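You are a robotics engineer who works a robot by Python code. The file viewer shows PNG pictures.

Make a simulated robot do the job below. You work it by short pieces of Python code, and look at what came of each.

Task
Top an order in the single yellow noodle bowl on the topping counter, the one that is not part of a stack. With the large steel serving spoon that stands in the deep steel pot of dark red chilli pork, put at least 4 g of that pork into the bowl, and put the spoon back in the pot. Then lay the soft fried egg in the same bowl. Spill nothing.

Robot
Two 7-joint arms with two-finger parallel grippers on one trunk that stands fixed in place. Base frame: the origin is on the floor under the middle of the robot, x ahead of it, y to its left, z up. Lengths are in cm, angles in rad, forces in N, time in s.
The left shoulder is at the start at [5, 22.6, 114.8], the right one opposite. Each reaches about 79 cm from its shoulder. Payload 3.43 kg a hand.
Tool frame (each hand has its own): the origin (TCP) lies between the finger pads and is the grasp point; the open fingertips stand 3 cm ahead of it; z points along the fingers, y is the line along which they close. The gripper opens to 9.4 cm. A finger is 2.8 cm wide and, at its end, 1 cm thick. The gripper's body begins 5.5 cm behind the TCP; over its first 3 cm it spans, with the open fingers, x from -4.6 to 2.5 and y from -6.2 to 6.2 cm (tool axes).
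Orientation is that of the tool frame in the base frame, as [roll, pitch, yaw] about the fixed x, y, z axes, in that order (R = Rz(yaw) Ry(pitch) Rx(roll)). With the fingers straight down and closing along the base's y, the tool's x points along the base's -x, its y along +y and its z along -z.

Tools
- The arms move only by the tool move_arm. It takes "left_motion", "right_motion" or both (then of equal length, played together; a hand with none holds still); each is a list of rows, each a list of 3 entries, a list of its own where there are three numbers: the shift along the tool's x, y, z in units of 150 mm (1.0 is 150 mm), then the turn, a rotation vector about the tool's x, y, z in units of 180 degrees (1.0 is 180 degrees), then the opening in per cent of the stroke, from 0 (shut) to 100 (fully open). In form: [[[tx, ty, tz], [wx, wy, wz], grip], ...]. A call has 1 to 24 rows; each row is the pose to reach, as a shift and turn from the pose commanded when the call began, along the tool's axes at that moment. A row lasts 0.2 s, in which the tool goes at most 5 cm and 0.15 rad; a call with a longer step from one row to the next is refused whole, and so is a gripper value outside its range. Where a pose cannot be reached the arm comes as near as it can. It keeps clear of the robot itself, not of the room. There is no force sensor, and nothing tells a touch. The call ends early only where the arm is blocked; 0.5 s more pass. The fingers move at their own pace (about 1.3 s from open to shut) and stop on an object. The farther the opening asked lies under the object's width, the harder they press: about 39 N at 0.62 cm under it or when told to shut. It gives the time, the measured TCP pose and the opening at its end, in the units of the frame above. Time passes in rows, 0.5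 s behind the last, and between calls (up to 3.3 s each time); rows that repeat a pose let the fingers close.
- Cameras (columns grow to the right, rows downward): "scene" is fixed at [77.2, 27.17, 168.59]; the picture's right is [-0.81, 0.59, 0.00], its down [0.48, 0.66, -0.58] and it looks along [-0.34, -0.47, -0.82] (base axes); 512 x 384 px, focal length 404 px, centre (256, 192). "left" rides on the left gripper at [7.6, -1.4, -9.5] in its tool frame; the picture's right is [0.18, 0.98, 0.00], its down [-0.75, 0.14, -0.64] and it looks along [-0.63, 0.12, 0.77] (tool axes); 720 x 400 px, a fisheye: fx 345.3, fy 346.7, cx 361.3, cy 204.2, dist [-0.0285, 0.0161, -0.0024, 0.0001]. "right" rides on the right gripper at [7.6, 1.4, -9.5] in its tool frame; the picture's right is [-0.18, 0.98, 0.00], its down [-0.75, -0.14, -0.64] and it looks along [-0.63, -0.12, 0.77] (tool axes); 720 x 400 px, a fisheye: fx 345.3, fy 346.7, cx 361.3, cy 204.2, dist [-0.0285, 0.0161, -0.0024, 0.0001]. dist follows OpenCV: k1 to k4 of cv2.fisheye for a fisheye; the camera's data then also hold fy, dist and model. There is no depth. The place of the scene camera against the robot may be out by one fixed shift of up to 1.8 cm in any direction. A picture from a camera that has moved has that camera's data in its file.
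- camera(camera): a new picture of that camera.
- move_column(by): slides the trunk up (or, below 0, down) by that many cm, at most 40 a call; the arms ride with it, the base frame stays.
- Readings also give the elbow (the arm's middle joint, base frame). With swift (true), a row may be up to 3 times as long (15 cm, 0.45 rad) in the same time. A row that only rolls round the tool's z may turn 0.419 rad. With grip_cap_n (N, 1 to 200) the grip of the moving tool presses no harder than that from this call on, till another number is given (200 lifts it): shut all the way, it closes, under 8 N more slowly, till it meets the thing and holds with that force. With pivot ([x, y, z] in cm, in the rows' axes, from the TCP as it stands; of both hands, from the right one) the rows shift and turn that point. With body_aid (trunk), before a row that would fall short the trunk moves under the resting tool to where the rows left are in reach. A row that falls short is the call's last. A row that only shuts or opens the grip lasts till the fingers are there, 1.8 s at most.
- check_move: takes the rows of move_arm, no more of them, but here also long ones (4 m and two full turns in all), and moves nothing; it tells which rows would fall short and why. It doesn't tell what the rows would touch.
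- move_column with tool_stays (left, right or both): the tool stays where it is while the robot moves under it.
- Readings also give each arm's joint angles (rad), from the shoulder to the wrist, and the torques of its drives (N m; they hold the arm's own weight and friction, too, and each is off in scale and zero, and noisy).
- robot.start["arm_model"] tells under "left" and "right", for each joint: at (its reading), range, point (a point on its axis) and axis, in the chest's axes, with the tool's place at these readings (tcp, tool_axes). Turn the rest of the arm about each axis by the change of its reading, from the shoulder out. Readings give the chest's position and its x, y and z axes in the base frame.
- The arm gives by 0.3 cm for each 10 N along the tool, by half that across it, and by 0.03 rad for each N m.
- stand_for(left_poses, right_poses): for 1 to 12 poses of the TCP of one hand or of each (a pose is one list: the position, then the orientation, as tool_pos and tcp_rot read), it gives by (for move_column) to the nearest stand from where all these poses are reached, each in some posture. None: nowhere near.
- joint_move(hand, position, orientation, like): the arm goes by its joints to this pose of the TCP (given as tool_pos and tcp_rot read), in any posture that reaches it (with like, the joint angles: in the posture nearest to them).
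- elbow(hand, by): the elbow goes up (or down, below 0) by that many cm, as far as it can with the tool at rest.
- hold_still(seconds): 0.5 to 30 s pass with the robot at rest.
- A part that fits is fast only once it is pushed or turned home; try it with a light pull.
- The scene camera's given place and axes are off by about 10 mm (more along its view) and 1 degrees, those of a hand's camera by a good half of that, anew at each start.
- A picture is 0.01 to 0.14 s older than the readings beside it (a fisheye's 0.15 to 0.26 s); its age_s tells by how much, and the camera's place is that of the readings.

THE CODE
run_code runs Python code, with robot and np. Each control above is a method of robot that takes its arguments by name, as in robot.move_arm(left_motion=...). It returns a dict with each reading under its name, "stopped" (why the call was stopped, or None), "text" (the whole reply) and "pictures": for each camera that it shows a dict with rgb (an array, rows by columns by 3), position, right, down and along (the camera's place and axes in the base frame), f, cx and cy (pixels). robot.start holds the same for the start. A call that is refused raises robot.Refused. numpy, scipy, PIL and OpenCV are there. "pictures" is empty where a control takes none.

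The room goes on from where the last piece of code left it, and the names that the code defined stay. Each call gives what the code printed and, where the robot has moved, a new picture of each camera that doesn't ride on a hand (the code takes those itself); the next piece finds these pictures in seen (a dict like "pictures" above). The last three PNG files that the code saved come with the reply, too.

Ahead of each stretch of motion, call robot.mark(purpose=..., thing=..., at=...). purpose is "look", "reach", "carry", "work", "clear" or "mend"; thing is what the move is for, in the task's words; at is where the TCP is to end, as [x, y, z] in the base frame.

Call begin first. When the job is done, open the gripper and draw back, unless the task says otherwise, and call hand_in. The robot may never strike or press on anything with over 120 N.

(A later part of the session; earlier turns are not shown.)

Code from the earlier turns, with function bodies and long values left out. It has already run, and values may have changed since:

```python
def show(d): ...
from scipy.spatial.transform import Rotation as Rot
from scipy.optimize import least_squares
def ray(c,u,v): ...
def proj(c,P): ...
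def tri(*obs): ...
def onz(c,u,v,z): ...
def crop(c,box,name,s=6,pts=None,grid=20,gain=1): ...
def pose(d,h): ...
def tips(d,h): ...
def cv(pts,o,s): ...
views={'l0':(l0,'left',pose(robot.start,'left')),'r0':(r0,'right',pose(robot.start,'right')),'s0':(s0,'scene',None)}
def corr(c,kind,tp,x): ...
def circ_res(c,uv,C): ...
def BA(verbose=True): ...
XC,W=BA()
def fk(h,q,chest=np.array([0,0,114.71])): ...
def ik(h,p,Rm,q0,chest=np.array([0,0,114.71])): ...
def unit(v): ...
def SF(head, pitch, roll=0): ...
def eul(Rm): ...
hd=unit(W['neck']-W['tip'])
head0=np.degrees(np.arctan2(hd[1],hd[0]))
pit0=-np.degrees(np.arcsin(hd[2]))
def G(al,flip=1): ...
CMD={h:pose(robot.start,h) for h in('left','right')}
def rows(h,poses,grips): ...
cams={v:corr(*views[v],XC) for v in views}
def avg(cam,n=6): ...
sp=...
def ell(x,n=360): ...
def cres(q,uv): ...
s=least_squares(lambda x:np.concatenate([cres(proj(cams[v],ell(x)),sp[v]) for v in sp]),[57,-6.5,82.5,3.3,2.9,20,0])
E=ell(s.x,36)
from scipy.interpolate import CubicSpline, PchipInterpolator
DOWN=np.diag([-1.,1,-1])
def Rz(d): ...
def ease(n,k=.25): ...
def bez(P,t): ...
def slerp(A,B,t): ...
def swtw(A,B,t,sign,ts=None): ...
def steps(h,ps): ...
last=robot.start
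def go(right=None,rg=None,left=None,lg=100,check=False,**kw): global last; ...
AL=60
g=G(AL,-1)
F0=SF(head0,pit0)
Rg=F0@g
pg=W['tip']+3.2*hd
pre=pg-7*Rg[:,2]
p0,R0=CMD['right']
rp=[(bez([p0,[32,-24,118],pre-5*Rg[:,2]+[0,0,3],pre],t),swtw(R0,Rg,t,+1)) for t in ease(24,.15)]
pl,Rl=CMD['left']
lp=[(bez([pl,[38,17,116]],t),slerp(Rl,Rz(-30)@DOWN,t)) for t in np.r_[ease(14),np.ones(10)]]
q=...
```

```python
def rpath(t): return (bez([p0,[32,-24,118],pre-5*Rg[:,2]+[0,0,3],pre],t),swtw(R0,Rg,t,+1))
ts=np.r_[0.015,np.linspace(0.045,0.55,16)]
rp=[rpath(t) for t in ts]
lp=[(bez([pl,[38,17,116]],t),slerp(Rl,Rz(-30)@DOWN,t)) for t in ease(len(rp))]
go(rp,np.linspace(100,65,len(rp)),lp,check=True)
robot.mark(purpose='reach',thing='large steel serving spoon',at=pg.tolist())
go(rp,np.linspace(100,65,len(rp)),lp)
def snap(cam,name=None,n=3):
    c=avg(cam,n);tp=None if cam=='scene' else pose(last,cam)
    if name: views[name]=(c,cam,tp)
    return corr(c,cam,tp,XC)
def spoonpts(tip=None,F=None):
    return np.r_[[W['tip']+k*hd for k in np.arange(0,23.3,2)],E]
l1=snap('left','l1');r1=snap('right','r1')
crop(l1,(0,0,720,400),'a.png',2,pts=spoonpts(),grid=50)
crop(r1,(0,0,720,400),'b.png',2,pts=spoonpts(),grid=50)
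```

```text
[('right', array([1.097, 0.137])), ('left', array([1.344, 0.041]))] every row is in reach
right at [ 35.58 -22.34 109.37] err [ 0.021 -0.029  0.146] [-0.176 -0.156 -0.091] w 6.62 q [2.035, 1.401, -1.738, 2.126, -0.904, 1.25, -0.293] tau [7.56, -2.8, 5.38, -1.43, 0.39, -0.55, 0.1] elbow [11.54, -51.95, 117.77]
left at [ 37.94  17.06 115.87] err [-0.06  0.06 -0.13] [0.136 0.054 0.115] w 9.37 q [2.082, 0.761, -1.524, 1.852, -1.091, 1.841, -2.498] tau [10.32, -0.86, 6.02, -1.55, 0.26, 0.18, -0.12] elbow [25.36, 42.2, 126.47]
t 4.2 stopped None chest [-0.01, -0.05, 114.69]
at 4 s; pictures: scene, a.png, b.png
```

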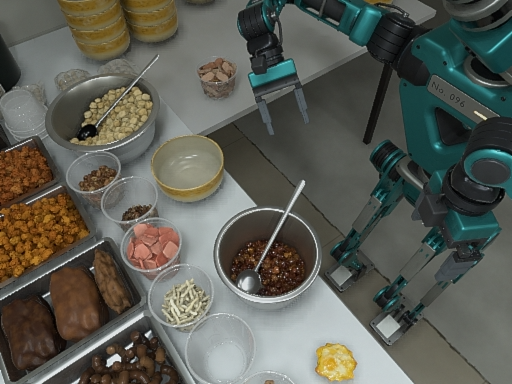

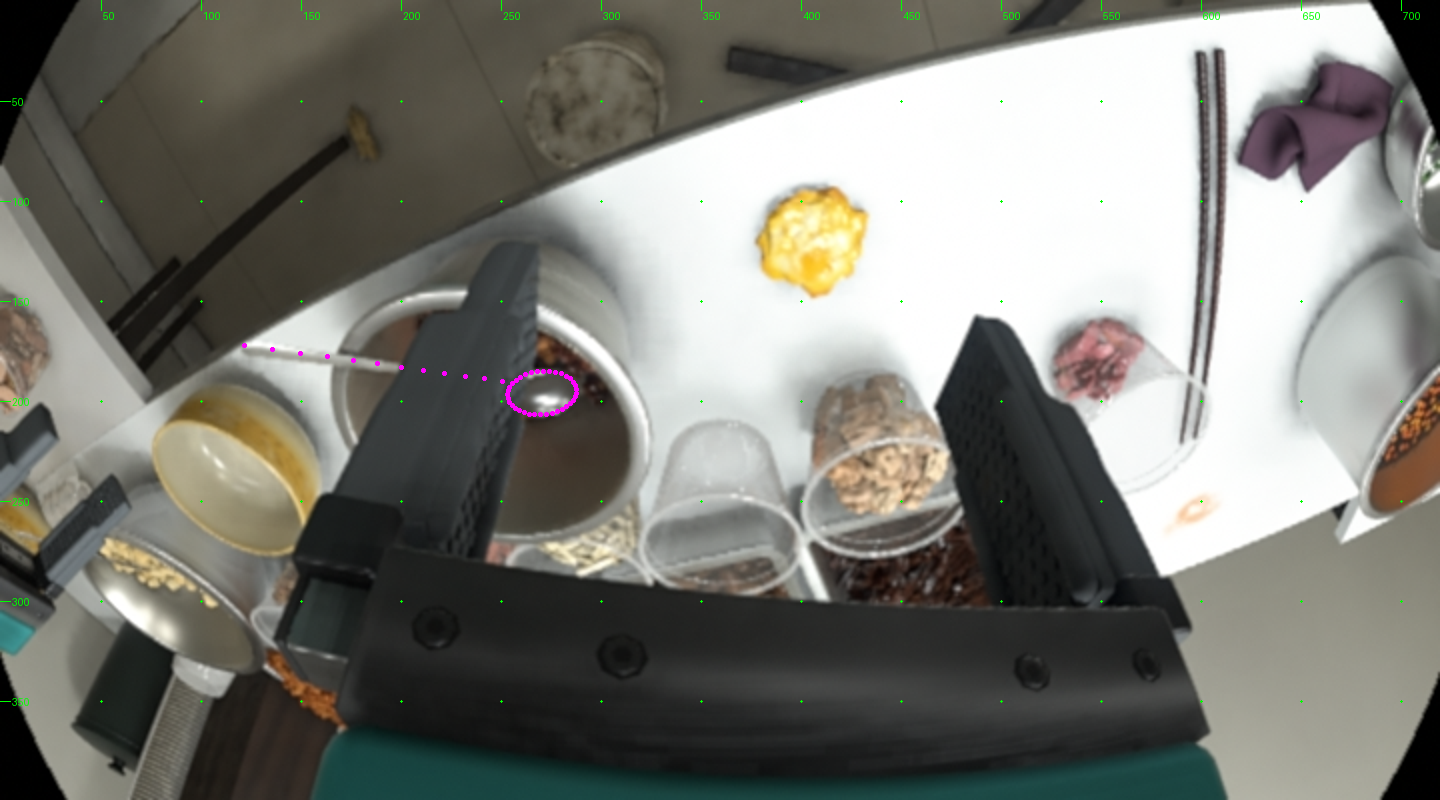

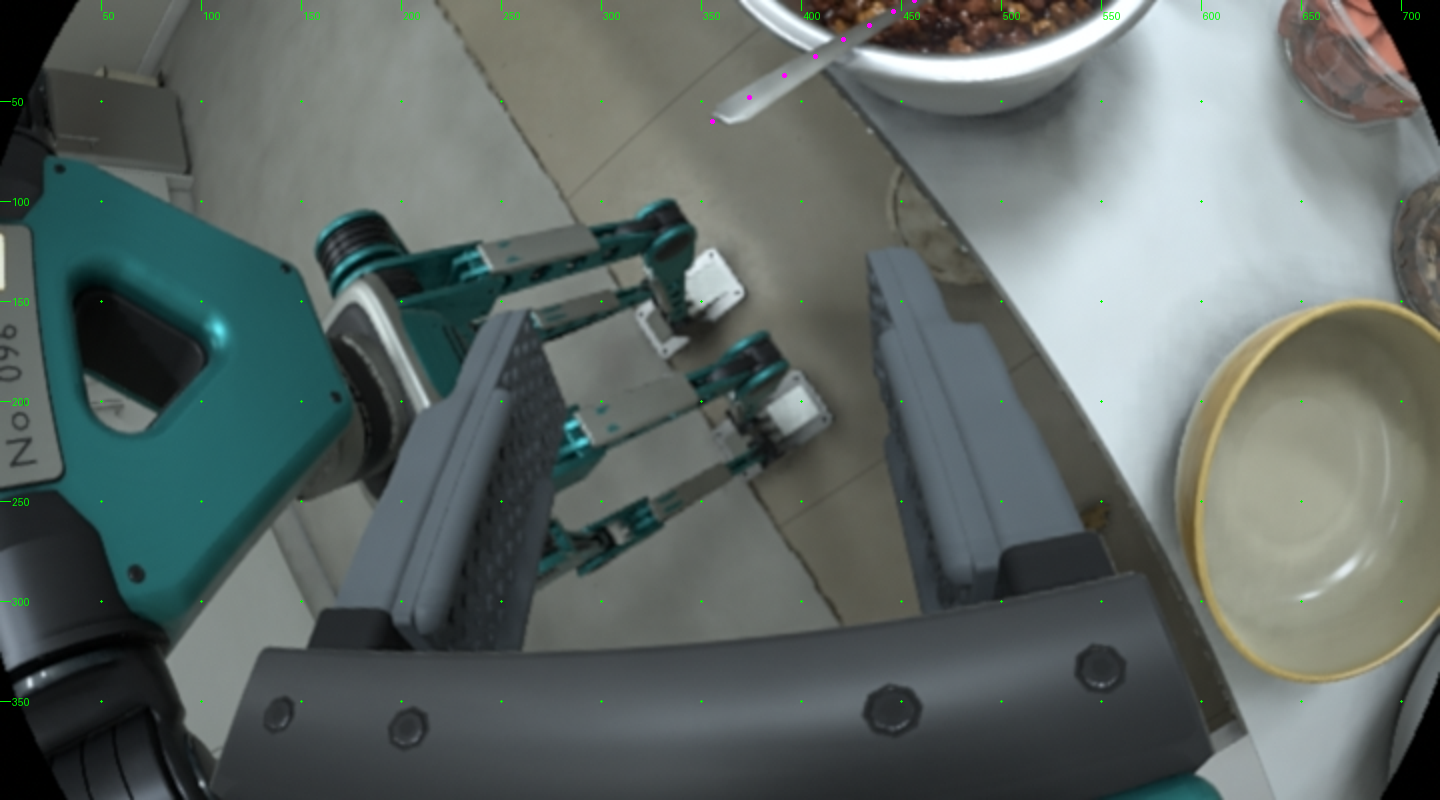

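```python
ts=np.r_[np.linspace(0.55,0.97,14)[1:],0.992,1]
rp=[rpath(t) for t in ts]
go(rp,np.linspace(65,45,len(rp)),check=True)
go(rp,np.linspace(65,45,len(rp)))
r2=snap('right','r2');l2=snap('left')
crop(r2,(0,0,720,400),'a.png',2,pts=spoonpts(),grid=50)
crop(r2,(260,0,480,160),'b.png',6,pts=spoonpts(),grid=20)
crop(l2,(40,130,240,260),'c.png',6,pts=spoonpts(),grid=20)
```

```text
[('right', array([1.033, 0.132]))] every row is in reach
right at [ 39.3  -18.35  98.71] err [ 0.072 -0.037  0.07 ] [-0.11   0.072  0.096] w 4.66 q [1.604, 1.333, -1.963, 1.974, -0.26, 0.742, 0.469] tau [7.54, -0.73, 5.51, 0.34, 0.73, 0.25, 0.0] elbow [14.04, -51.6, 114.64]
t 7.8 stopped None chest [-0.06, 0.05, 115.07]
at 8 s; pictures: scene, a.png, b.png, c.png
```

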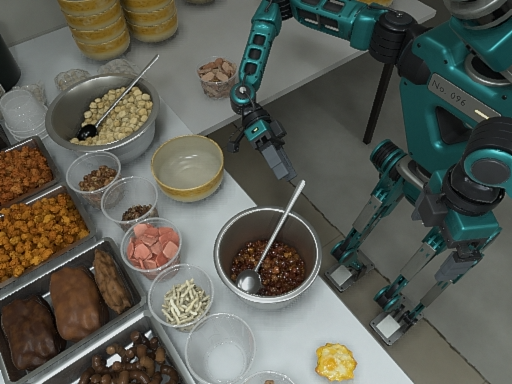

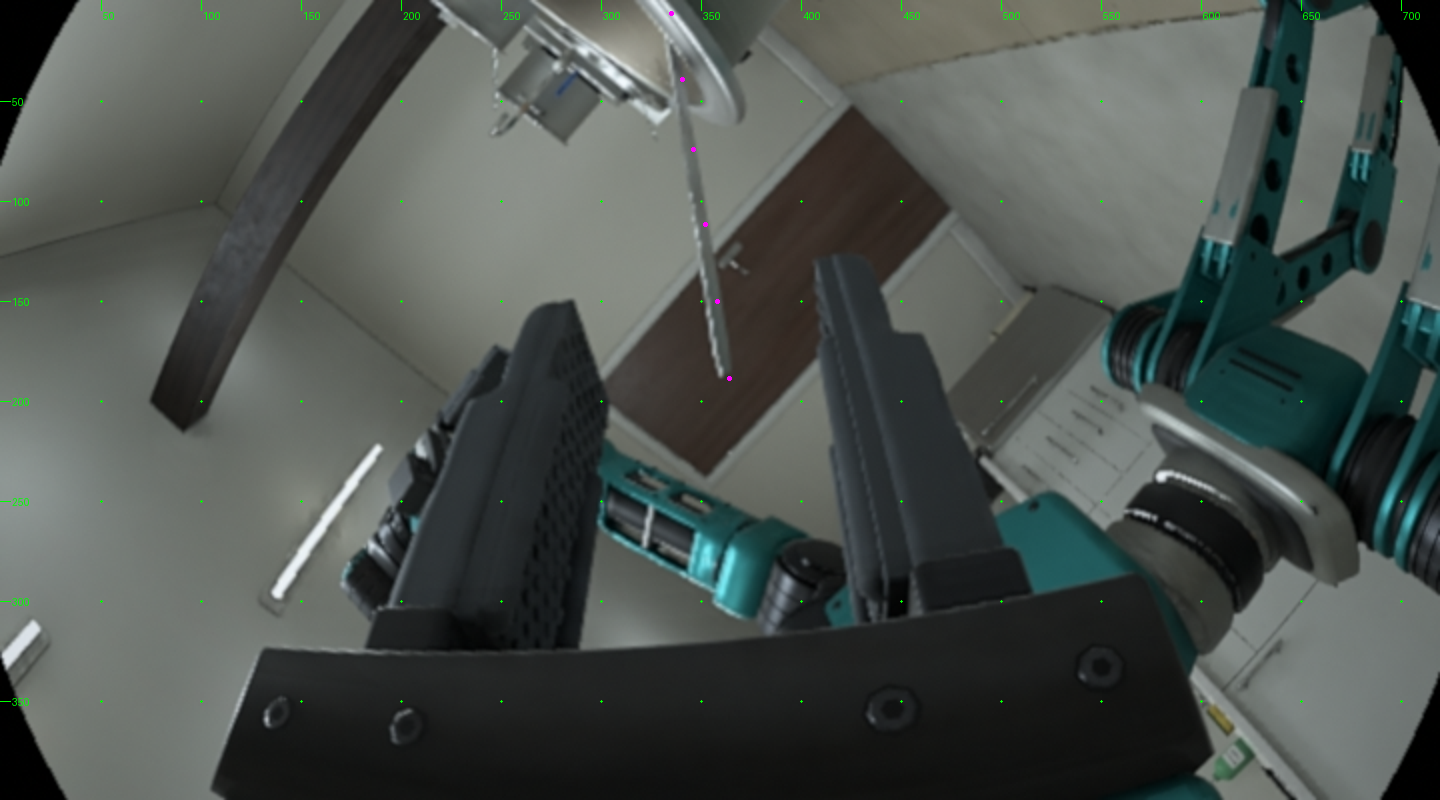

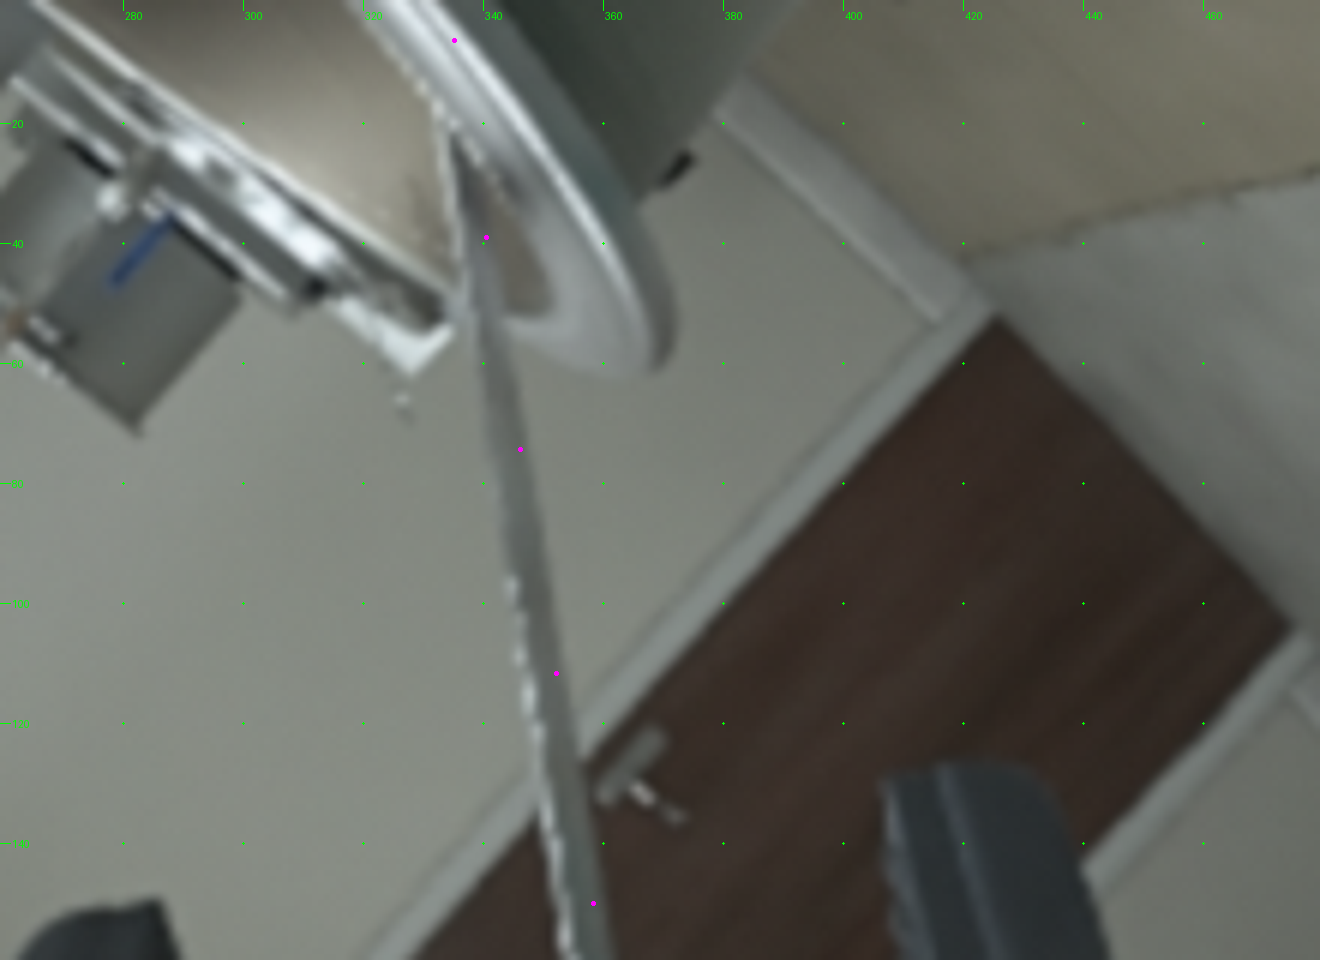

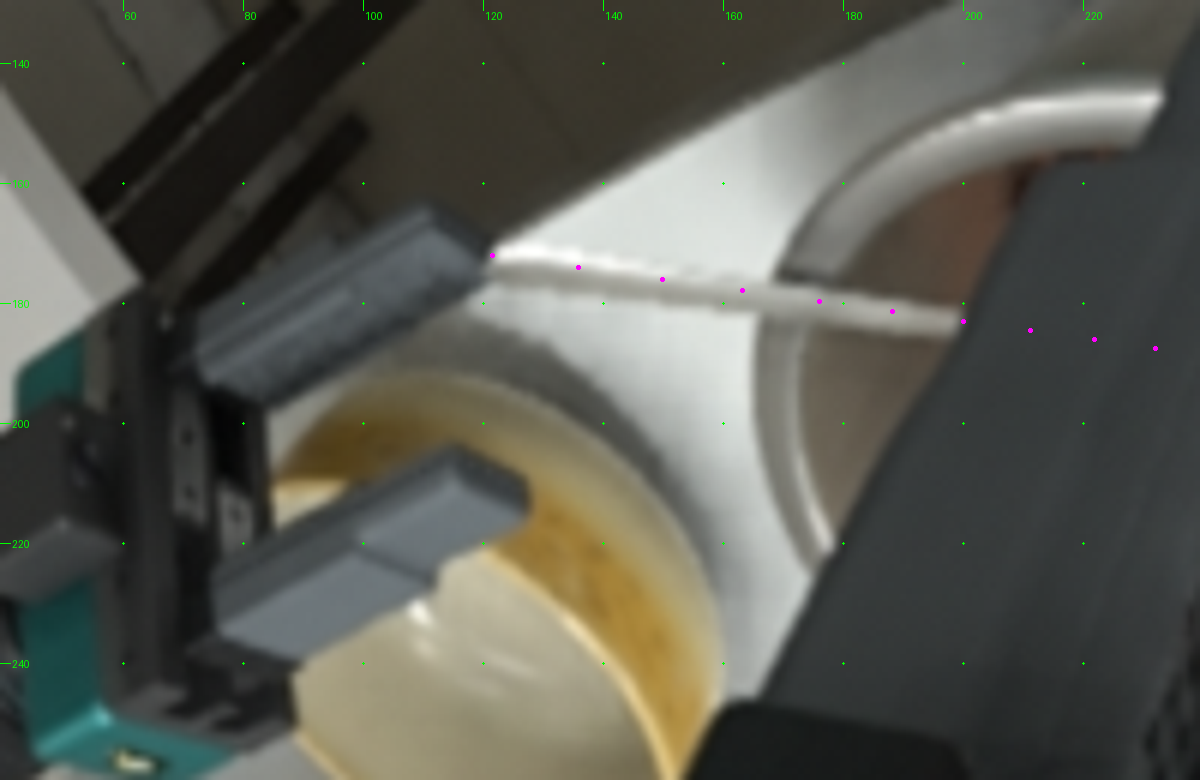

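```python
pg=W['tip']+3.3*hd+0.13*F0[:,2]
robot.mark(purpose='reach',thing='large steel serving spoon',at=pg.tolist())
rp=[(pre+(pg-pre)*t,Rg) for t in ease(7)]+[(pg,Rg)]*2
go(rp,[45,42,39,36,33,30,25,0,0])
r3=snap('right');l3=snap('left');s3=snap('scene')
crop(r3,(0,0,720,400),'a.png',2,pts=spoonpts(),grid=50)
crop(l3,(80,120,340,280),'b.png',5,pts=spoonpts(),grid=20)
crop(s3,(200,150,340,320),'c.png',6,pts=spoonpts(),grid=20)
```

```text
right at [ 40.21 -11.62  96.64] err [-0.     0.056  0.172] [-0.071  0.18   0.325] w 0.66 q [1.55, 1.133, -1.984, 1.983, -0.168, 0.529, 0.391] tau [9.88, 0.18, 5.54, 0.65, 0.51, 0.21, 0.09] elbow [19.47, -49.33, 113.9]
t 10.2 stopped None chest [-0.02, -0.05, 115.34]
at 12 s; pictures: scene, a.png, b.png, c.png
```

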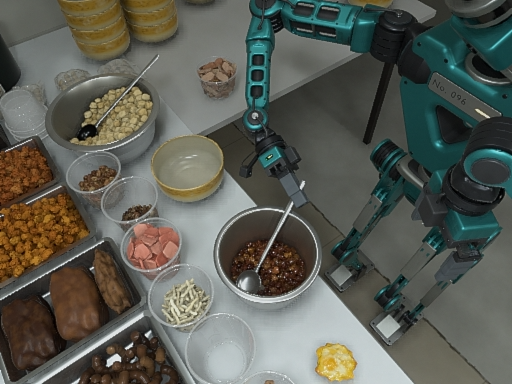

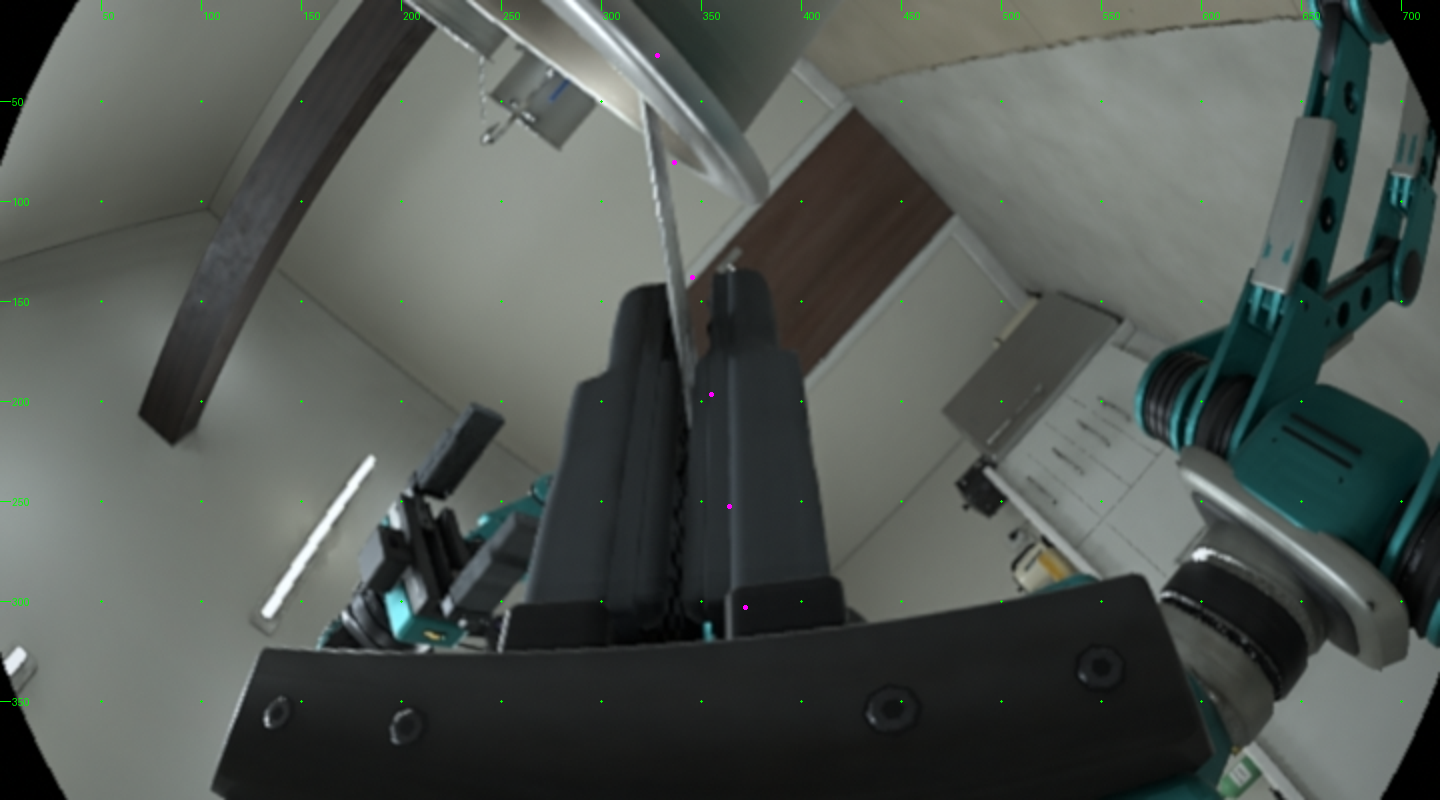

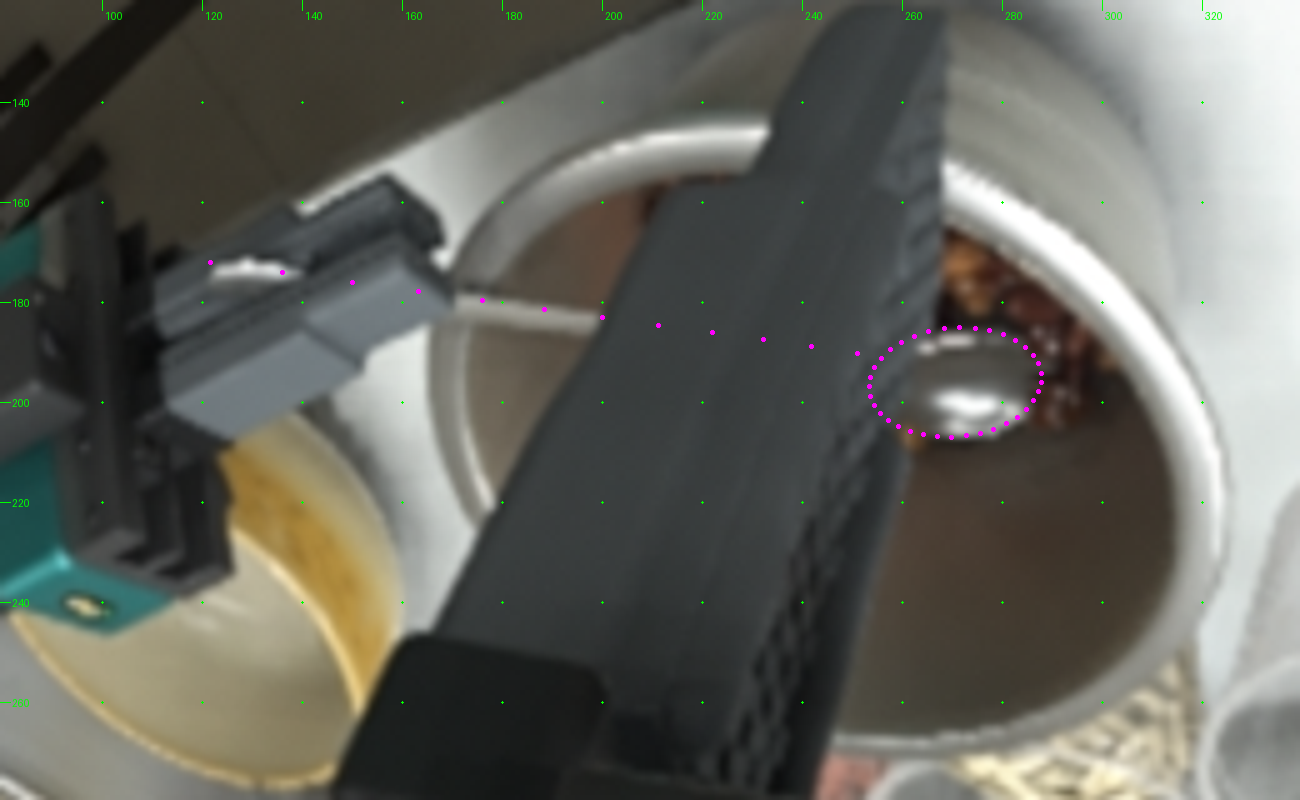

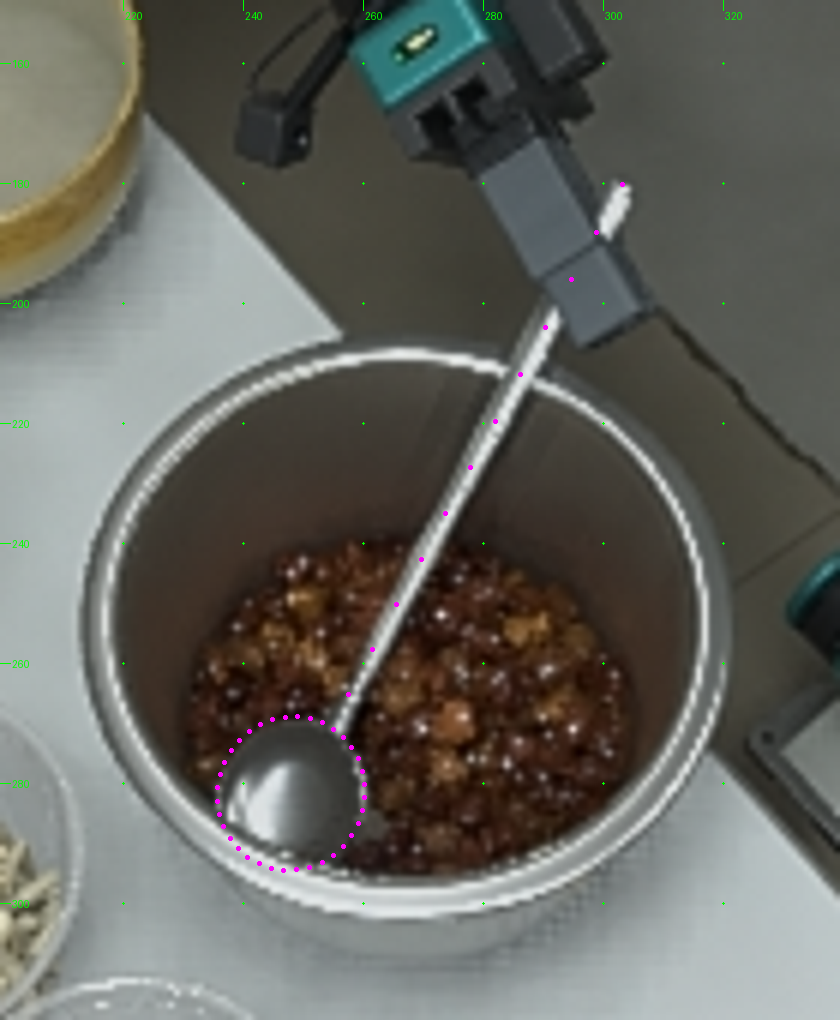

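```python
c0=s.x[:3].copy();BEND=pit0-s.x[5];print(BEND)
# dish frame -> tool
D0=SF(head0,s.x[5]);T_R=D0.T@Rg;T_p=D0.T@(pg-c0)
def tool(c,head,phi,roll=0):
    D=SF(head,phi,roll);return np.array(c,float)+D@T_p,D@T_R
def dish(pz=None):
    p,Rm=pz if pz is not None else pose(last,'right');D=Rm@T_R.T;return p-D@T_p,D
def dishpts(pz=None):
    c,D=dish(pz);a=np.linspace(0,2*np.pi,24,endpoint=False)
    loc=np.array([D0.T@(W['tip']+k*hd-c0) for k in np.arange(0,23.3,2)])
    return np.r_[c+2.87*(np.outer(np.cos(a),D[:,0])+np.outer(np.sin(a),D[:,1])),c+loc@D.T]
PC=W['pot'][:2]
def pr(r,z,psi=35): return [PC[0]+r*np.cos(np.radians(psi)),PC[1]+r*np.sin(np.radians(psi)),z]
def keypath(keys):
    # keys: (row, x,y,z, head, phi, roll)
    K=np.array(keys,float);f=PchipInterpolator(K[:,0],K[:,1:])
    return [f(i) for i in range(1,int(K[-1,0])+1)]
def totool(vs): return [tool(v[:3],*v[3:]) for v in vs]
for uv in[(315,112),(283,114)]: print('floor edge r',np.linalg.norm(onz(cams['l0'],*uv,80.4)[:2]-PC))
for uv in[(364,60),(242,62),(252,95),(350,100)]: print('pork edge r',np.linalg.norm(onz(cams['l0'],*uv,83.5)[:2]-PC))
k1=[(0,*c0,head0,s.x[5],0),(1,*(c0+[-.1,0,.5]),head0,s.x[5],0),(4,56.3,-6.2,86.6,20,22,0),(8,*pr(-0.5,88.8),29,40,0),(11,*pr(-4.0,88.5),34.5,54,0),(12,*pr(-4.4,88.2),35,56,0)]
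k2=[(0,*pr(-4.4,88.2),35,56,0),(3,*pr(-4.5,85.8),35,56,0),(6,*pr(-3.3,83.9),35,53,0),(9,*pr(-1,83.35),35,46,0),(13,*pr(2.3,83.1),35,34,0),(16,*pr(4.3,83.2),35,21,0),(19,*pr(4.7,85.6),35,9,0),(22,*pr(4.3,88.8),34,2,0),(24,*pr(4,90),33,0,0)]
P1=totool(keypath(k1));P2=totool(keypath(k2))
q=np.array(last['right_joint angles'])
for p,Rm in (P1+P2)[::3]:
    q,e=ik('right',p,Rm,q);print(p,q,round(e,2),'cam',p+Rm@[7.6,1.4,-9.5])
go(P1+P2[1::2],0,check=True);print(steps('right',P1+P2))
robot.mark(purpose='work',thing='scoop chilli pork with the serving spoon',at=P2[-1][0].tolist())
go(P1,0)
l4=snap('left');s4=snap('scene')
crop(l4,(80,120,340,300),'b.png',5,pts=dishpts(),grid=20)
crop(s4,(200,130,340,320),'c.png',6,pts=dishpts(),grid=20)
```

```text
20.228739382953876
floor edge r 7.559134908218374
floor edge r 8.581073322751253
pork edge r 8.553577191101976
pork edge r 8.436355118864167
pork edge r 7.943774959094834
pork edge r 7.785683107505561
[ 40.11  -11.676  96.968] [ 1.58   1.146 -1.991  2.003 -0.177  0.524  0.42 ] 0.0 cam [ 44.129 -23.025  94.725]
[ 39.967 -12.186 101.58 ] [ 1.762  1.159 -2.031  2.009 -0.24   0.643  0.636] 0.0 cam [ 44.471 -23.346  99.313]
[ 41.103 -12.278 107.09 ] [ 1.958  1.031 -2.058  1.846 -0.232  0.942  0.957] 0.0 cam [ 46.42  -23.067 104.787]
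[ 43.114 -12.011 110.076] [ 2.011  0.826 -2.071  1.578 -0.17   1.262  1.161] 0.0 cam [ 49.109 -22.461 107.882]
[ 43.953 -11.894 109.489] [ 1.991  0.749 -2.086  1.477 -0.157  1.358  1.205] 0.0 cam [ 50.095 -22.276 107.377]
[ 43.94  -11.903 107.153] [ 1.949  0.754 -2.096  1.489 -0.172  1.325  1.16 ] 0.0 cam [ 50.096 -22.275 105.033]
[ 43.929 -11.911 105.208] [ 1.903  0.781 -2.087  1.519 -0.189  1.264  1.066] 0.0 cam [ 50.22  -22.188 103.025]
[ 43.612 -12.133 103.538] [ 1.849  0.839 -2.062  1.576 -0.206  1.18   0.924] 0.0 cam [ 50.152 -22.236 101.275]
[ 43.064 -12.517 101.37 ] [ 1.766  0.907 -2.028  1.634 -0.214  1.092  0.734] 0.0 cam [ 49.909 -22.406  99.065]
[ 41.627 -13.522  97.875] [ 1.615  1.003 -1.975  1.701 -0.199  1.003  0.419] 0.0 cam [ 48.898 -23.114  95.614]
[ 39.772 -14.822  96.283] [ 1.489  1.096 -1.92   1.757 -0.152  0.975  0.124] 0.0 cam [ 47.42  -24.149  94.167]
[ 38.289 -15.403  96.928] [ 1.443  1.171 -1.886  1.83  -0.116  0.948 -0.021] 0.0 cam [ 45.981 -24.722  94.939]
[('right', array([2.802, 0.156]))] every row is in reach
(np.float64(2.0461143150755383), 0.10402340060200033)
right at [ 44.08 -11.87 110.33] err [ 0.069 -0.017 -0.017] [ 0.344 -0.377  0.089] w 0.66 q [1.995, 0.75, -2.086, 1.477, -0.154, 1.358, 1.201] tau [13.05, -1.53, 5.09, -1.54, 0.8, 0.19, 0.22] elbow [26.82, -42.24, 124.36]
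t 18.1 stopped None chest [-0.03, -0.05, 115.37]
at 19 s; pictures: scene, b.png, c.png
```

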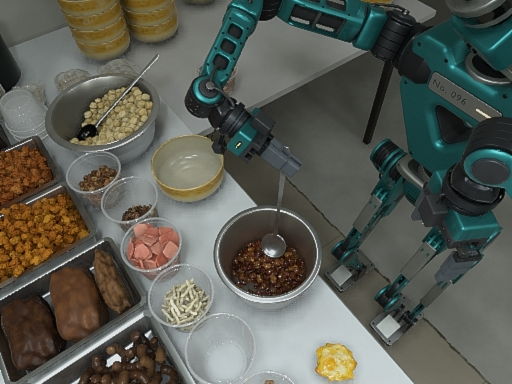

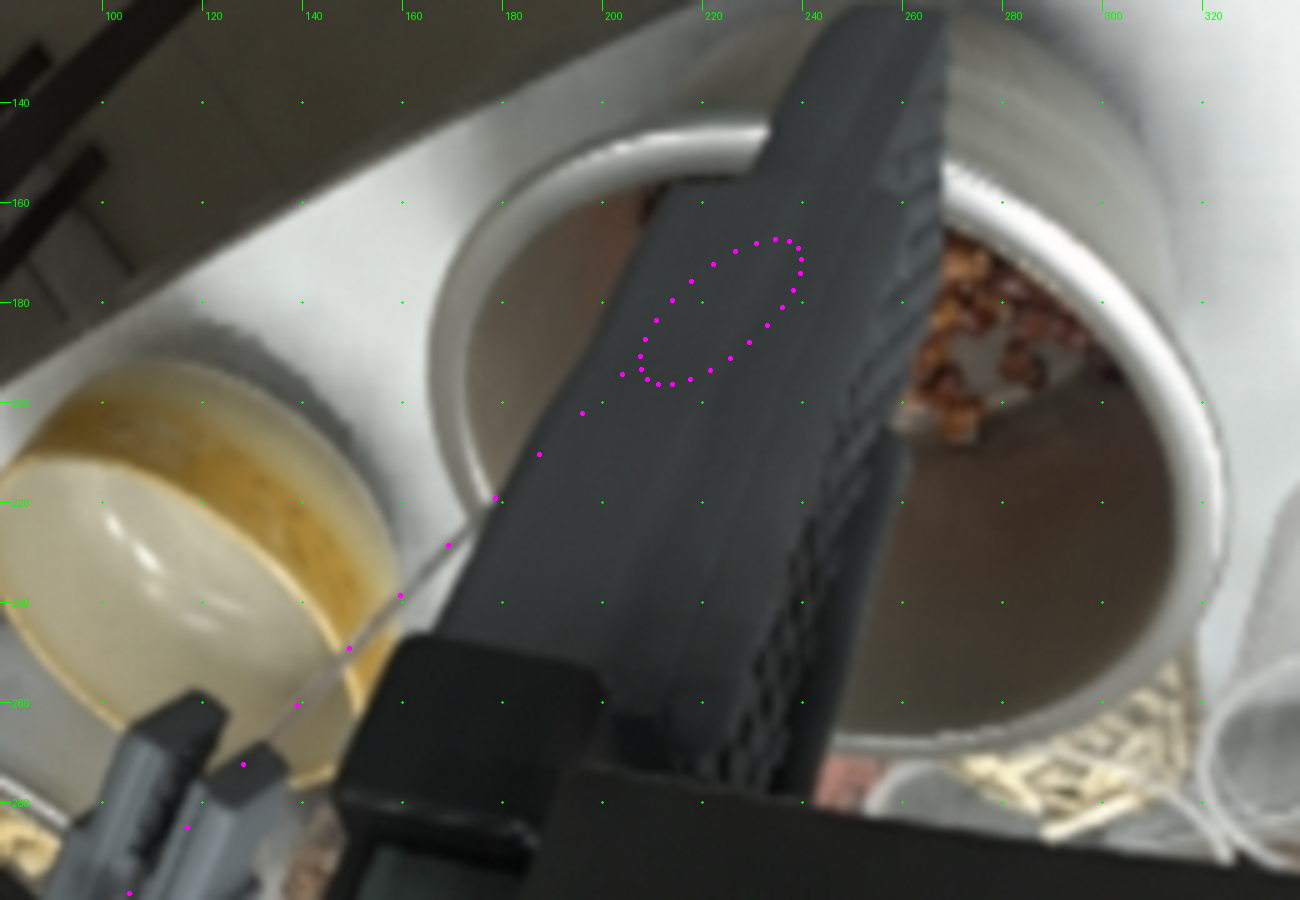

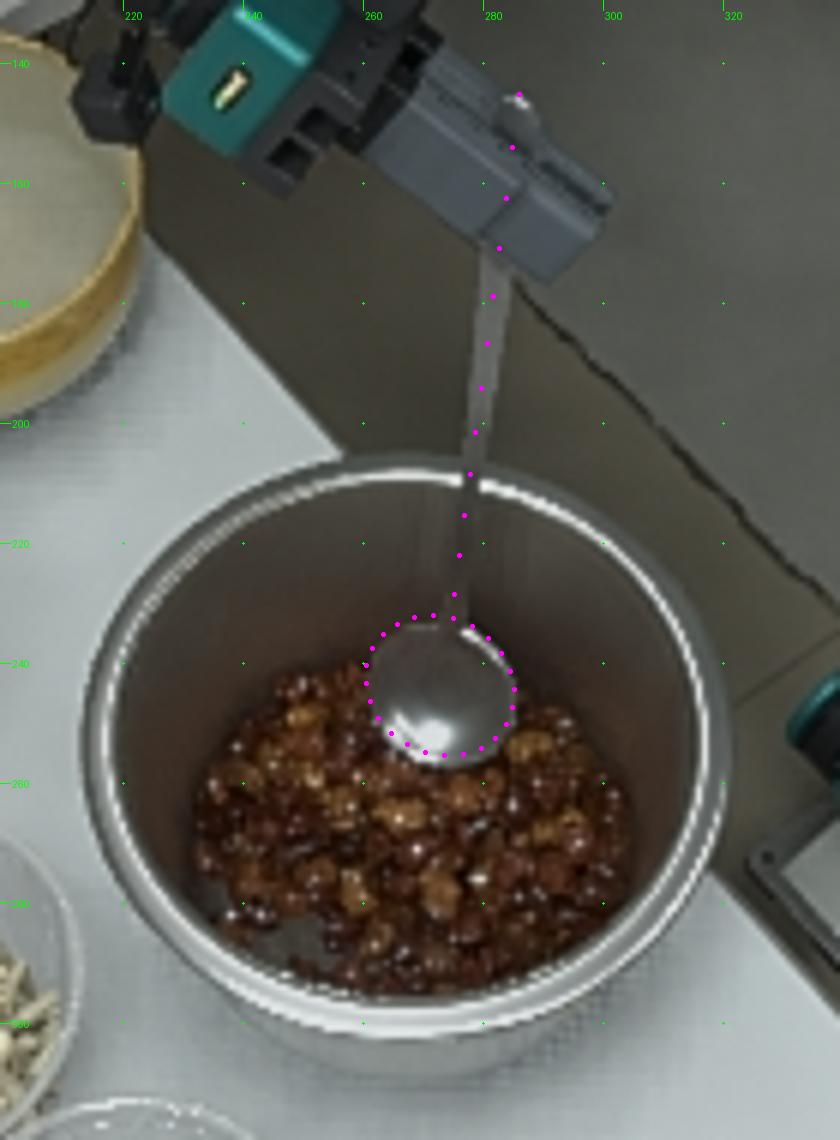

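```python
k2=[(0,*pr(-4.4,88.2),35,56,0),(3,*pr(-4.7,85.6),35,56,0),(6,*pr(-3.8,83.7),35,53,0),(9,*pr(-1.6,83.2),35,46,0),(13,*pr(1.7,83.0),35,34,0),(16,*pr(3.5,83.1),35,21,0),(19,*pr(4.1,85.4),35,9,0),(22,*pr(4.0,88.8),34,2,0),(24,*pr(3.8,90),33,0,0)]
P2=totool(keypath(k2))
robot.mark(purpose='work',thing='scoop chilli pork with the serving spoon',at=P2[-1][0].tolist())
go(P2,0)
l4=snap('left');s4=snap('scene')
crop(l4,(200,140,340,290),'b.png',8,pts=dishpts(),grid=20,gain=1.3)
crop(s4,(200,150,350,320),'c.png',7,pts=dishpts(),grid=20,gain=1.3)
```

```text
right at [ 37.49 -15.33  97.41] err [0.045 0.195 0.037] [-0.116  0.278 -0.101] w 0.67 q [1.401, 1.206, -1.861, 1.871, -0.113, 0.92, -0.065] tau [9.14, 1.52, 5.83, 1.59, 0.87, 0.52, -0.15] elbow [17.28, -50.24, 112.72]
t 24.3 stopped None chest [-0.02, -0.05, 115.39]
at 25 s; pictures: scene, b.png, c.png
```

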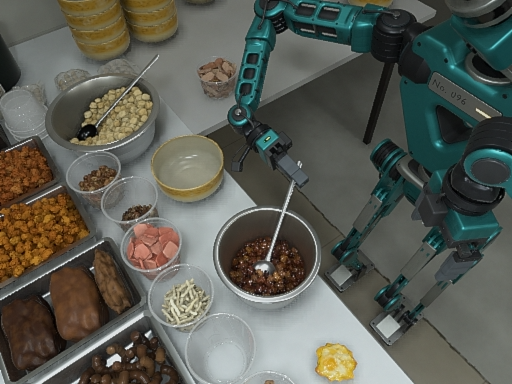

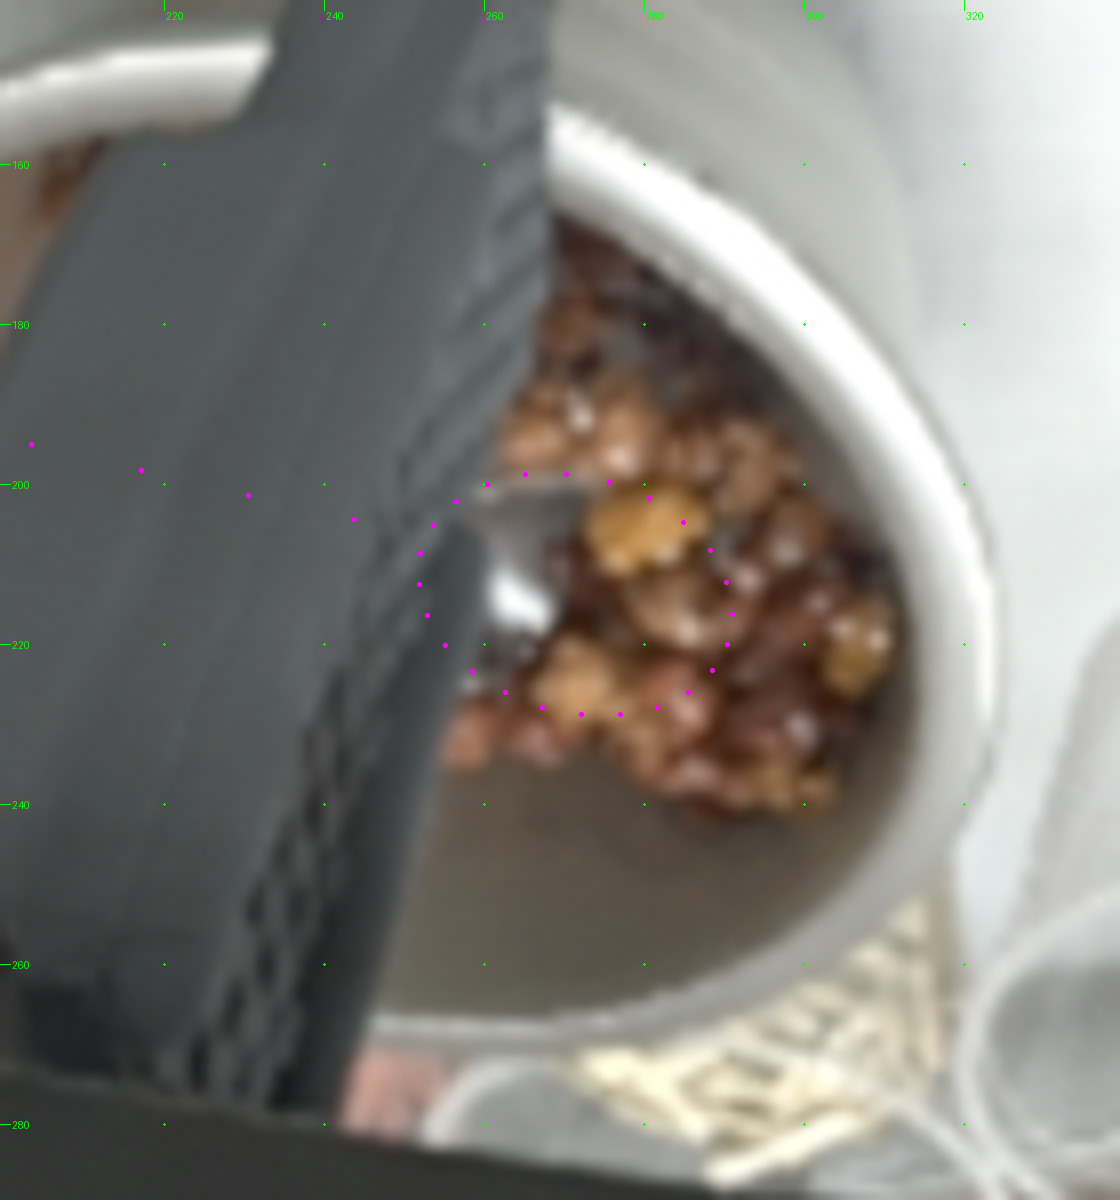

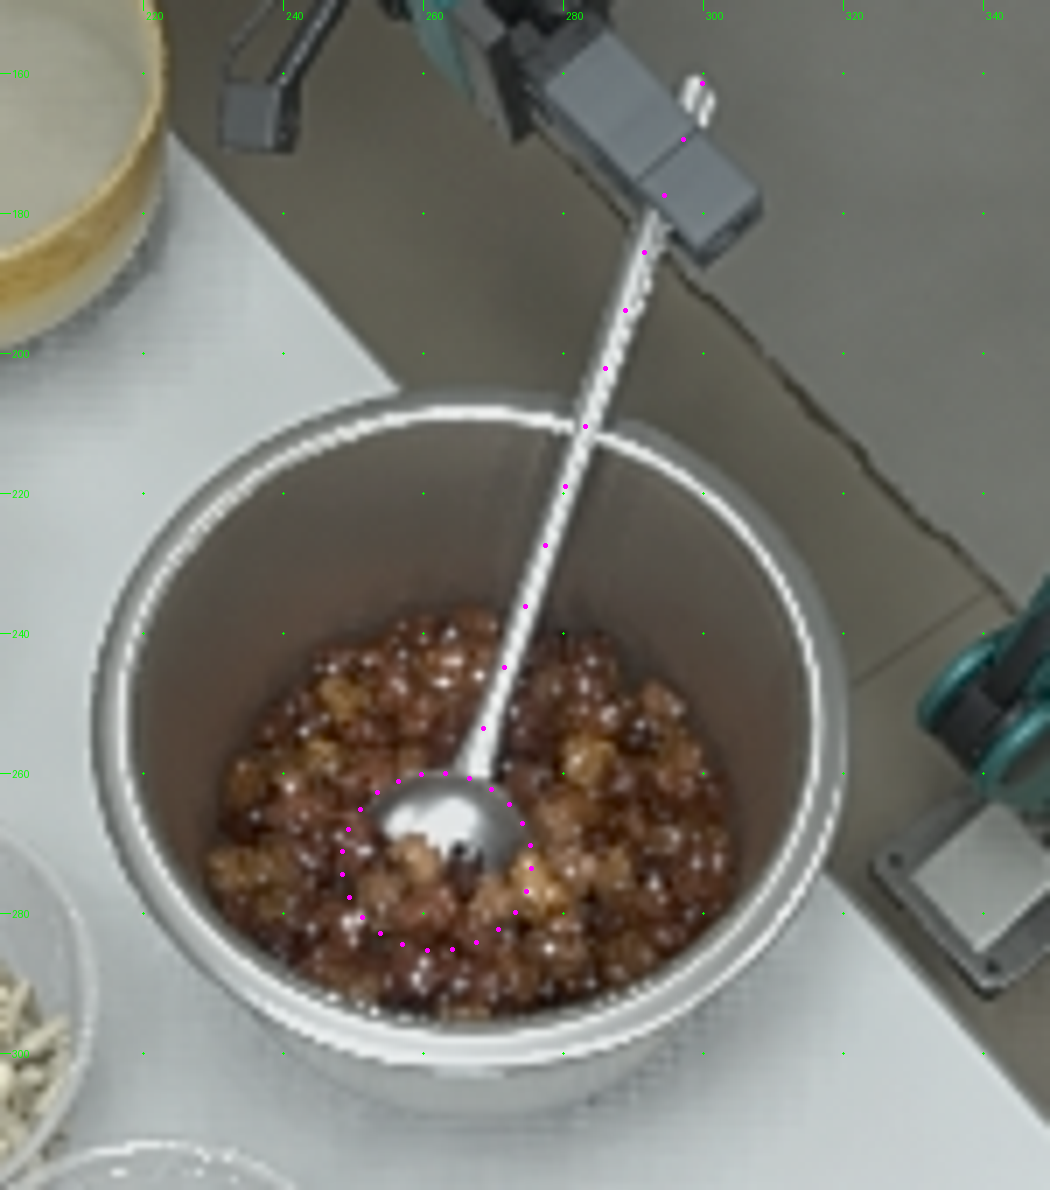

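```python
l5=snap('left',n=4);s5=snap('scene',n=4)
print(dish()[0],pose(last,'left')[0])
for uv in[(306,220),(300,238),(286,237),(258,232),(292,197),(277,193),(280,205),(271,224)]:
    print(uv,[ (z,round(float(np.linalg.norm(onz(l5,*uv,z)[:2]-PC)),1)) for z in(84,86,88,90,92)],onz(l5,*uv,90))
crop(l5,(240,160,330,260),'b.png',11,grid=10,gain=1.4)
crop(s5,(225,235,305,305),'c.png',14,grid=10,gain=1.5,pts=np.array([onz(l5,*uv,z) for uv in[(306,220),(280,205),(271,224),(300,238)] for z in(86,88,90,92)]))
```

```text
[55.687 -3.504 89.925] [ 37.92  17.05 115.9 ]
(306, 220) [(84, 11.1), (86, 10.1), (88, 9.2), (90, 8.8), (92, 8.7)] [58.301  0.806 90.   ]
(300, 238) [(84, 14.0), (86, 12.4), (88, 10.9), (90, 9.7), (92, 8.8)] [61.271 -1.657 90.   ]
(286, 237) [(84, 13.0), (86, 11.2), (88, 9.6), (90, 8.1), (92, 7.1)] [60.374 -3.583 90.   ]
(258, 232) [(84, 11.7), (86, 9.6), (88, 7.6), (90, 5.6), (92, 3.9)] [58.014 -7.196 90.   ]
(292, 197) [(84, 6.5), (86, 6.1), (88, 6.2), (90, 6.8), (92, 7.7)] [53.877  0.833 90.   ]
(277, 193) [(84, 4.2), (86, 3.8), (88, 4.1), (90, 5.0), (92, 6.3)] [52.541 -0.787 90.   ]
(280, 205) [(84, 6.2), (86, 5.2), (88, 4.7), (90, 4.9), (92, 5.6)] [54.542 -1.404 90.   ]
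(271, 224) [(84, 9.6), (86, 7.9), (88, 6.2), (90, 4.9), (92, 4.2)] [57.254 -4.428 90.   ]
at 25 s; pictures: b.png, c.png
```

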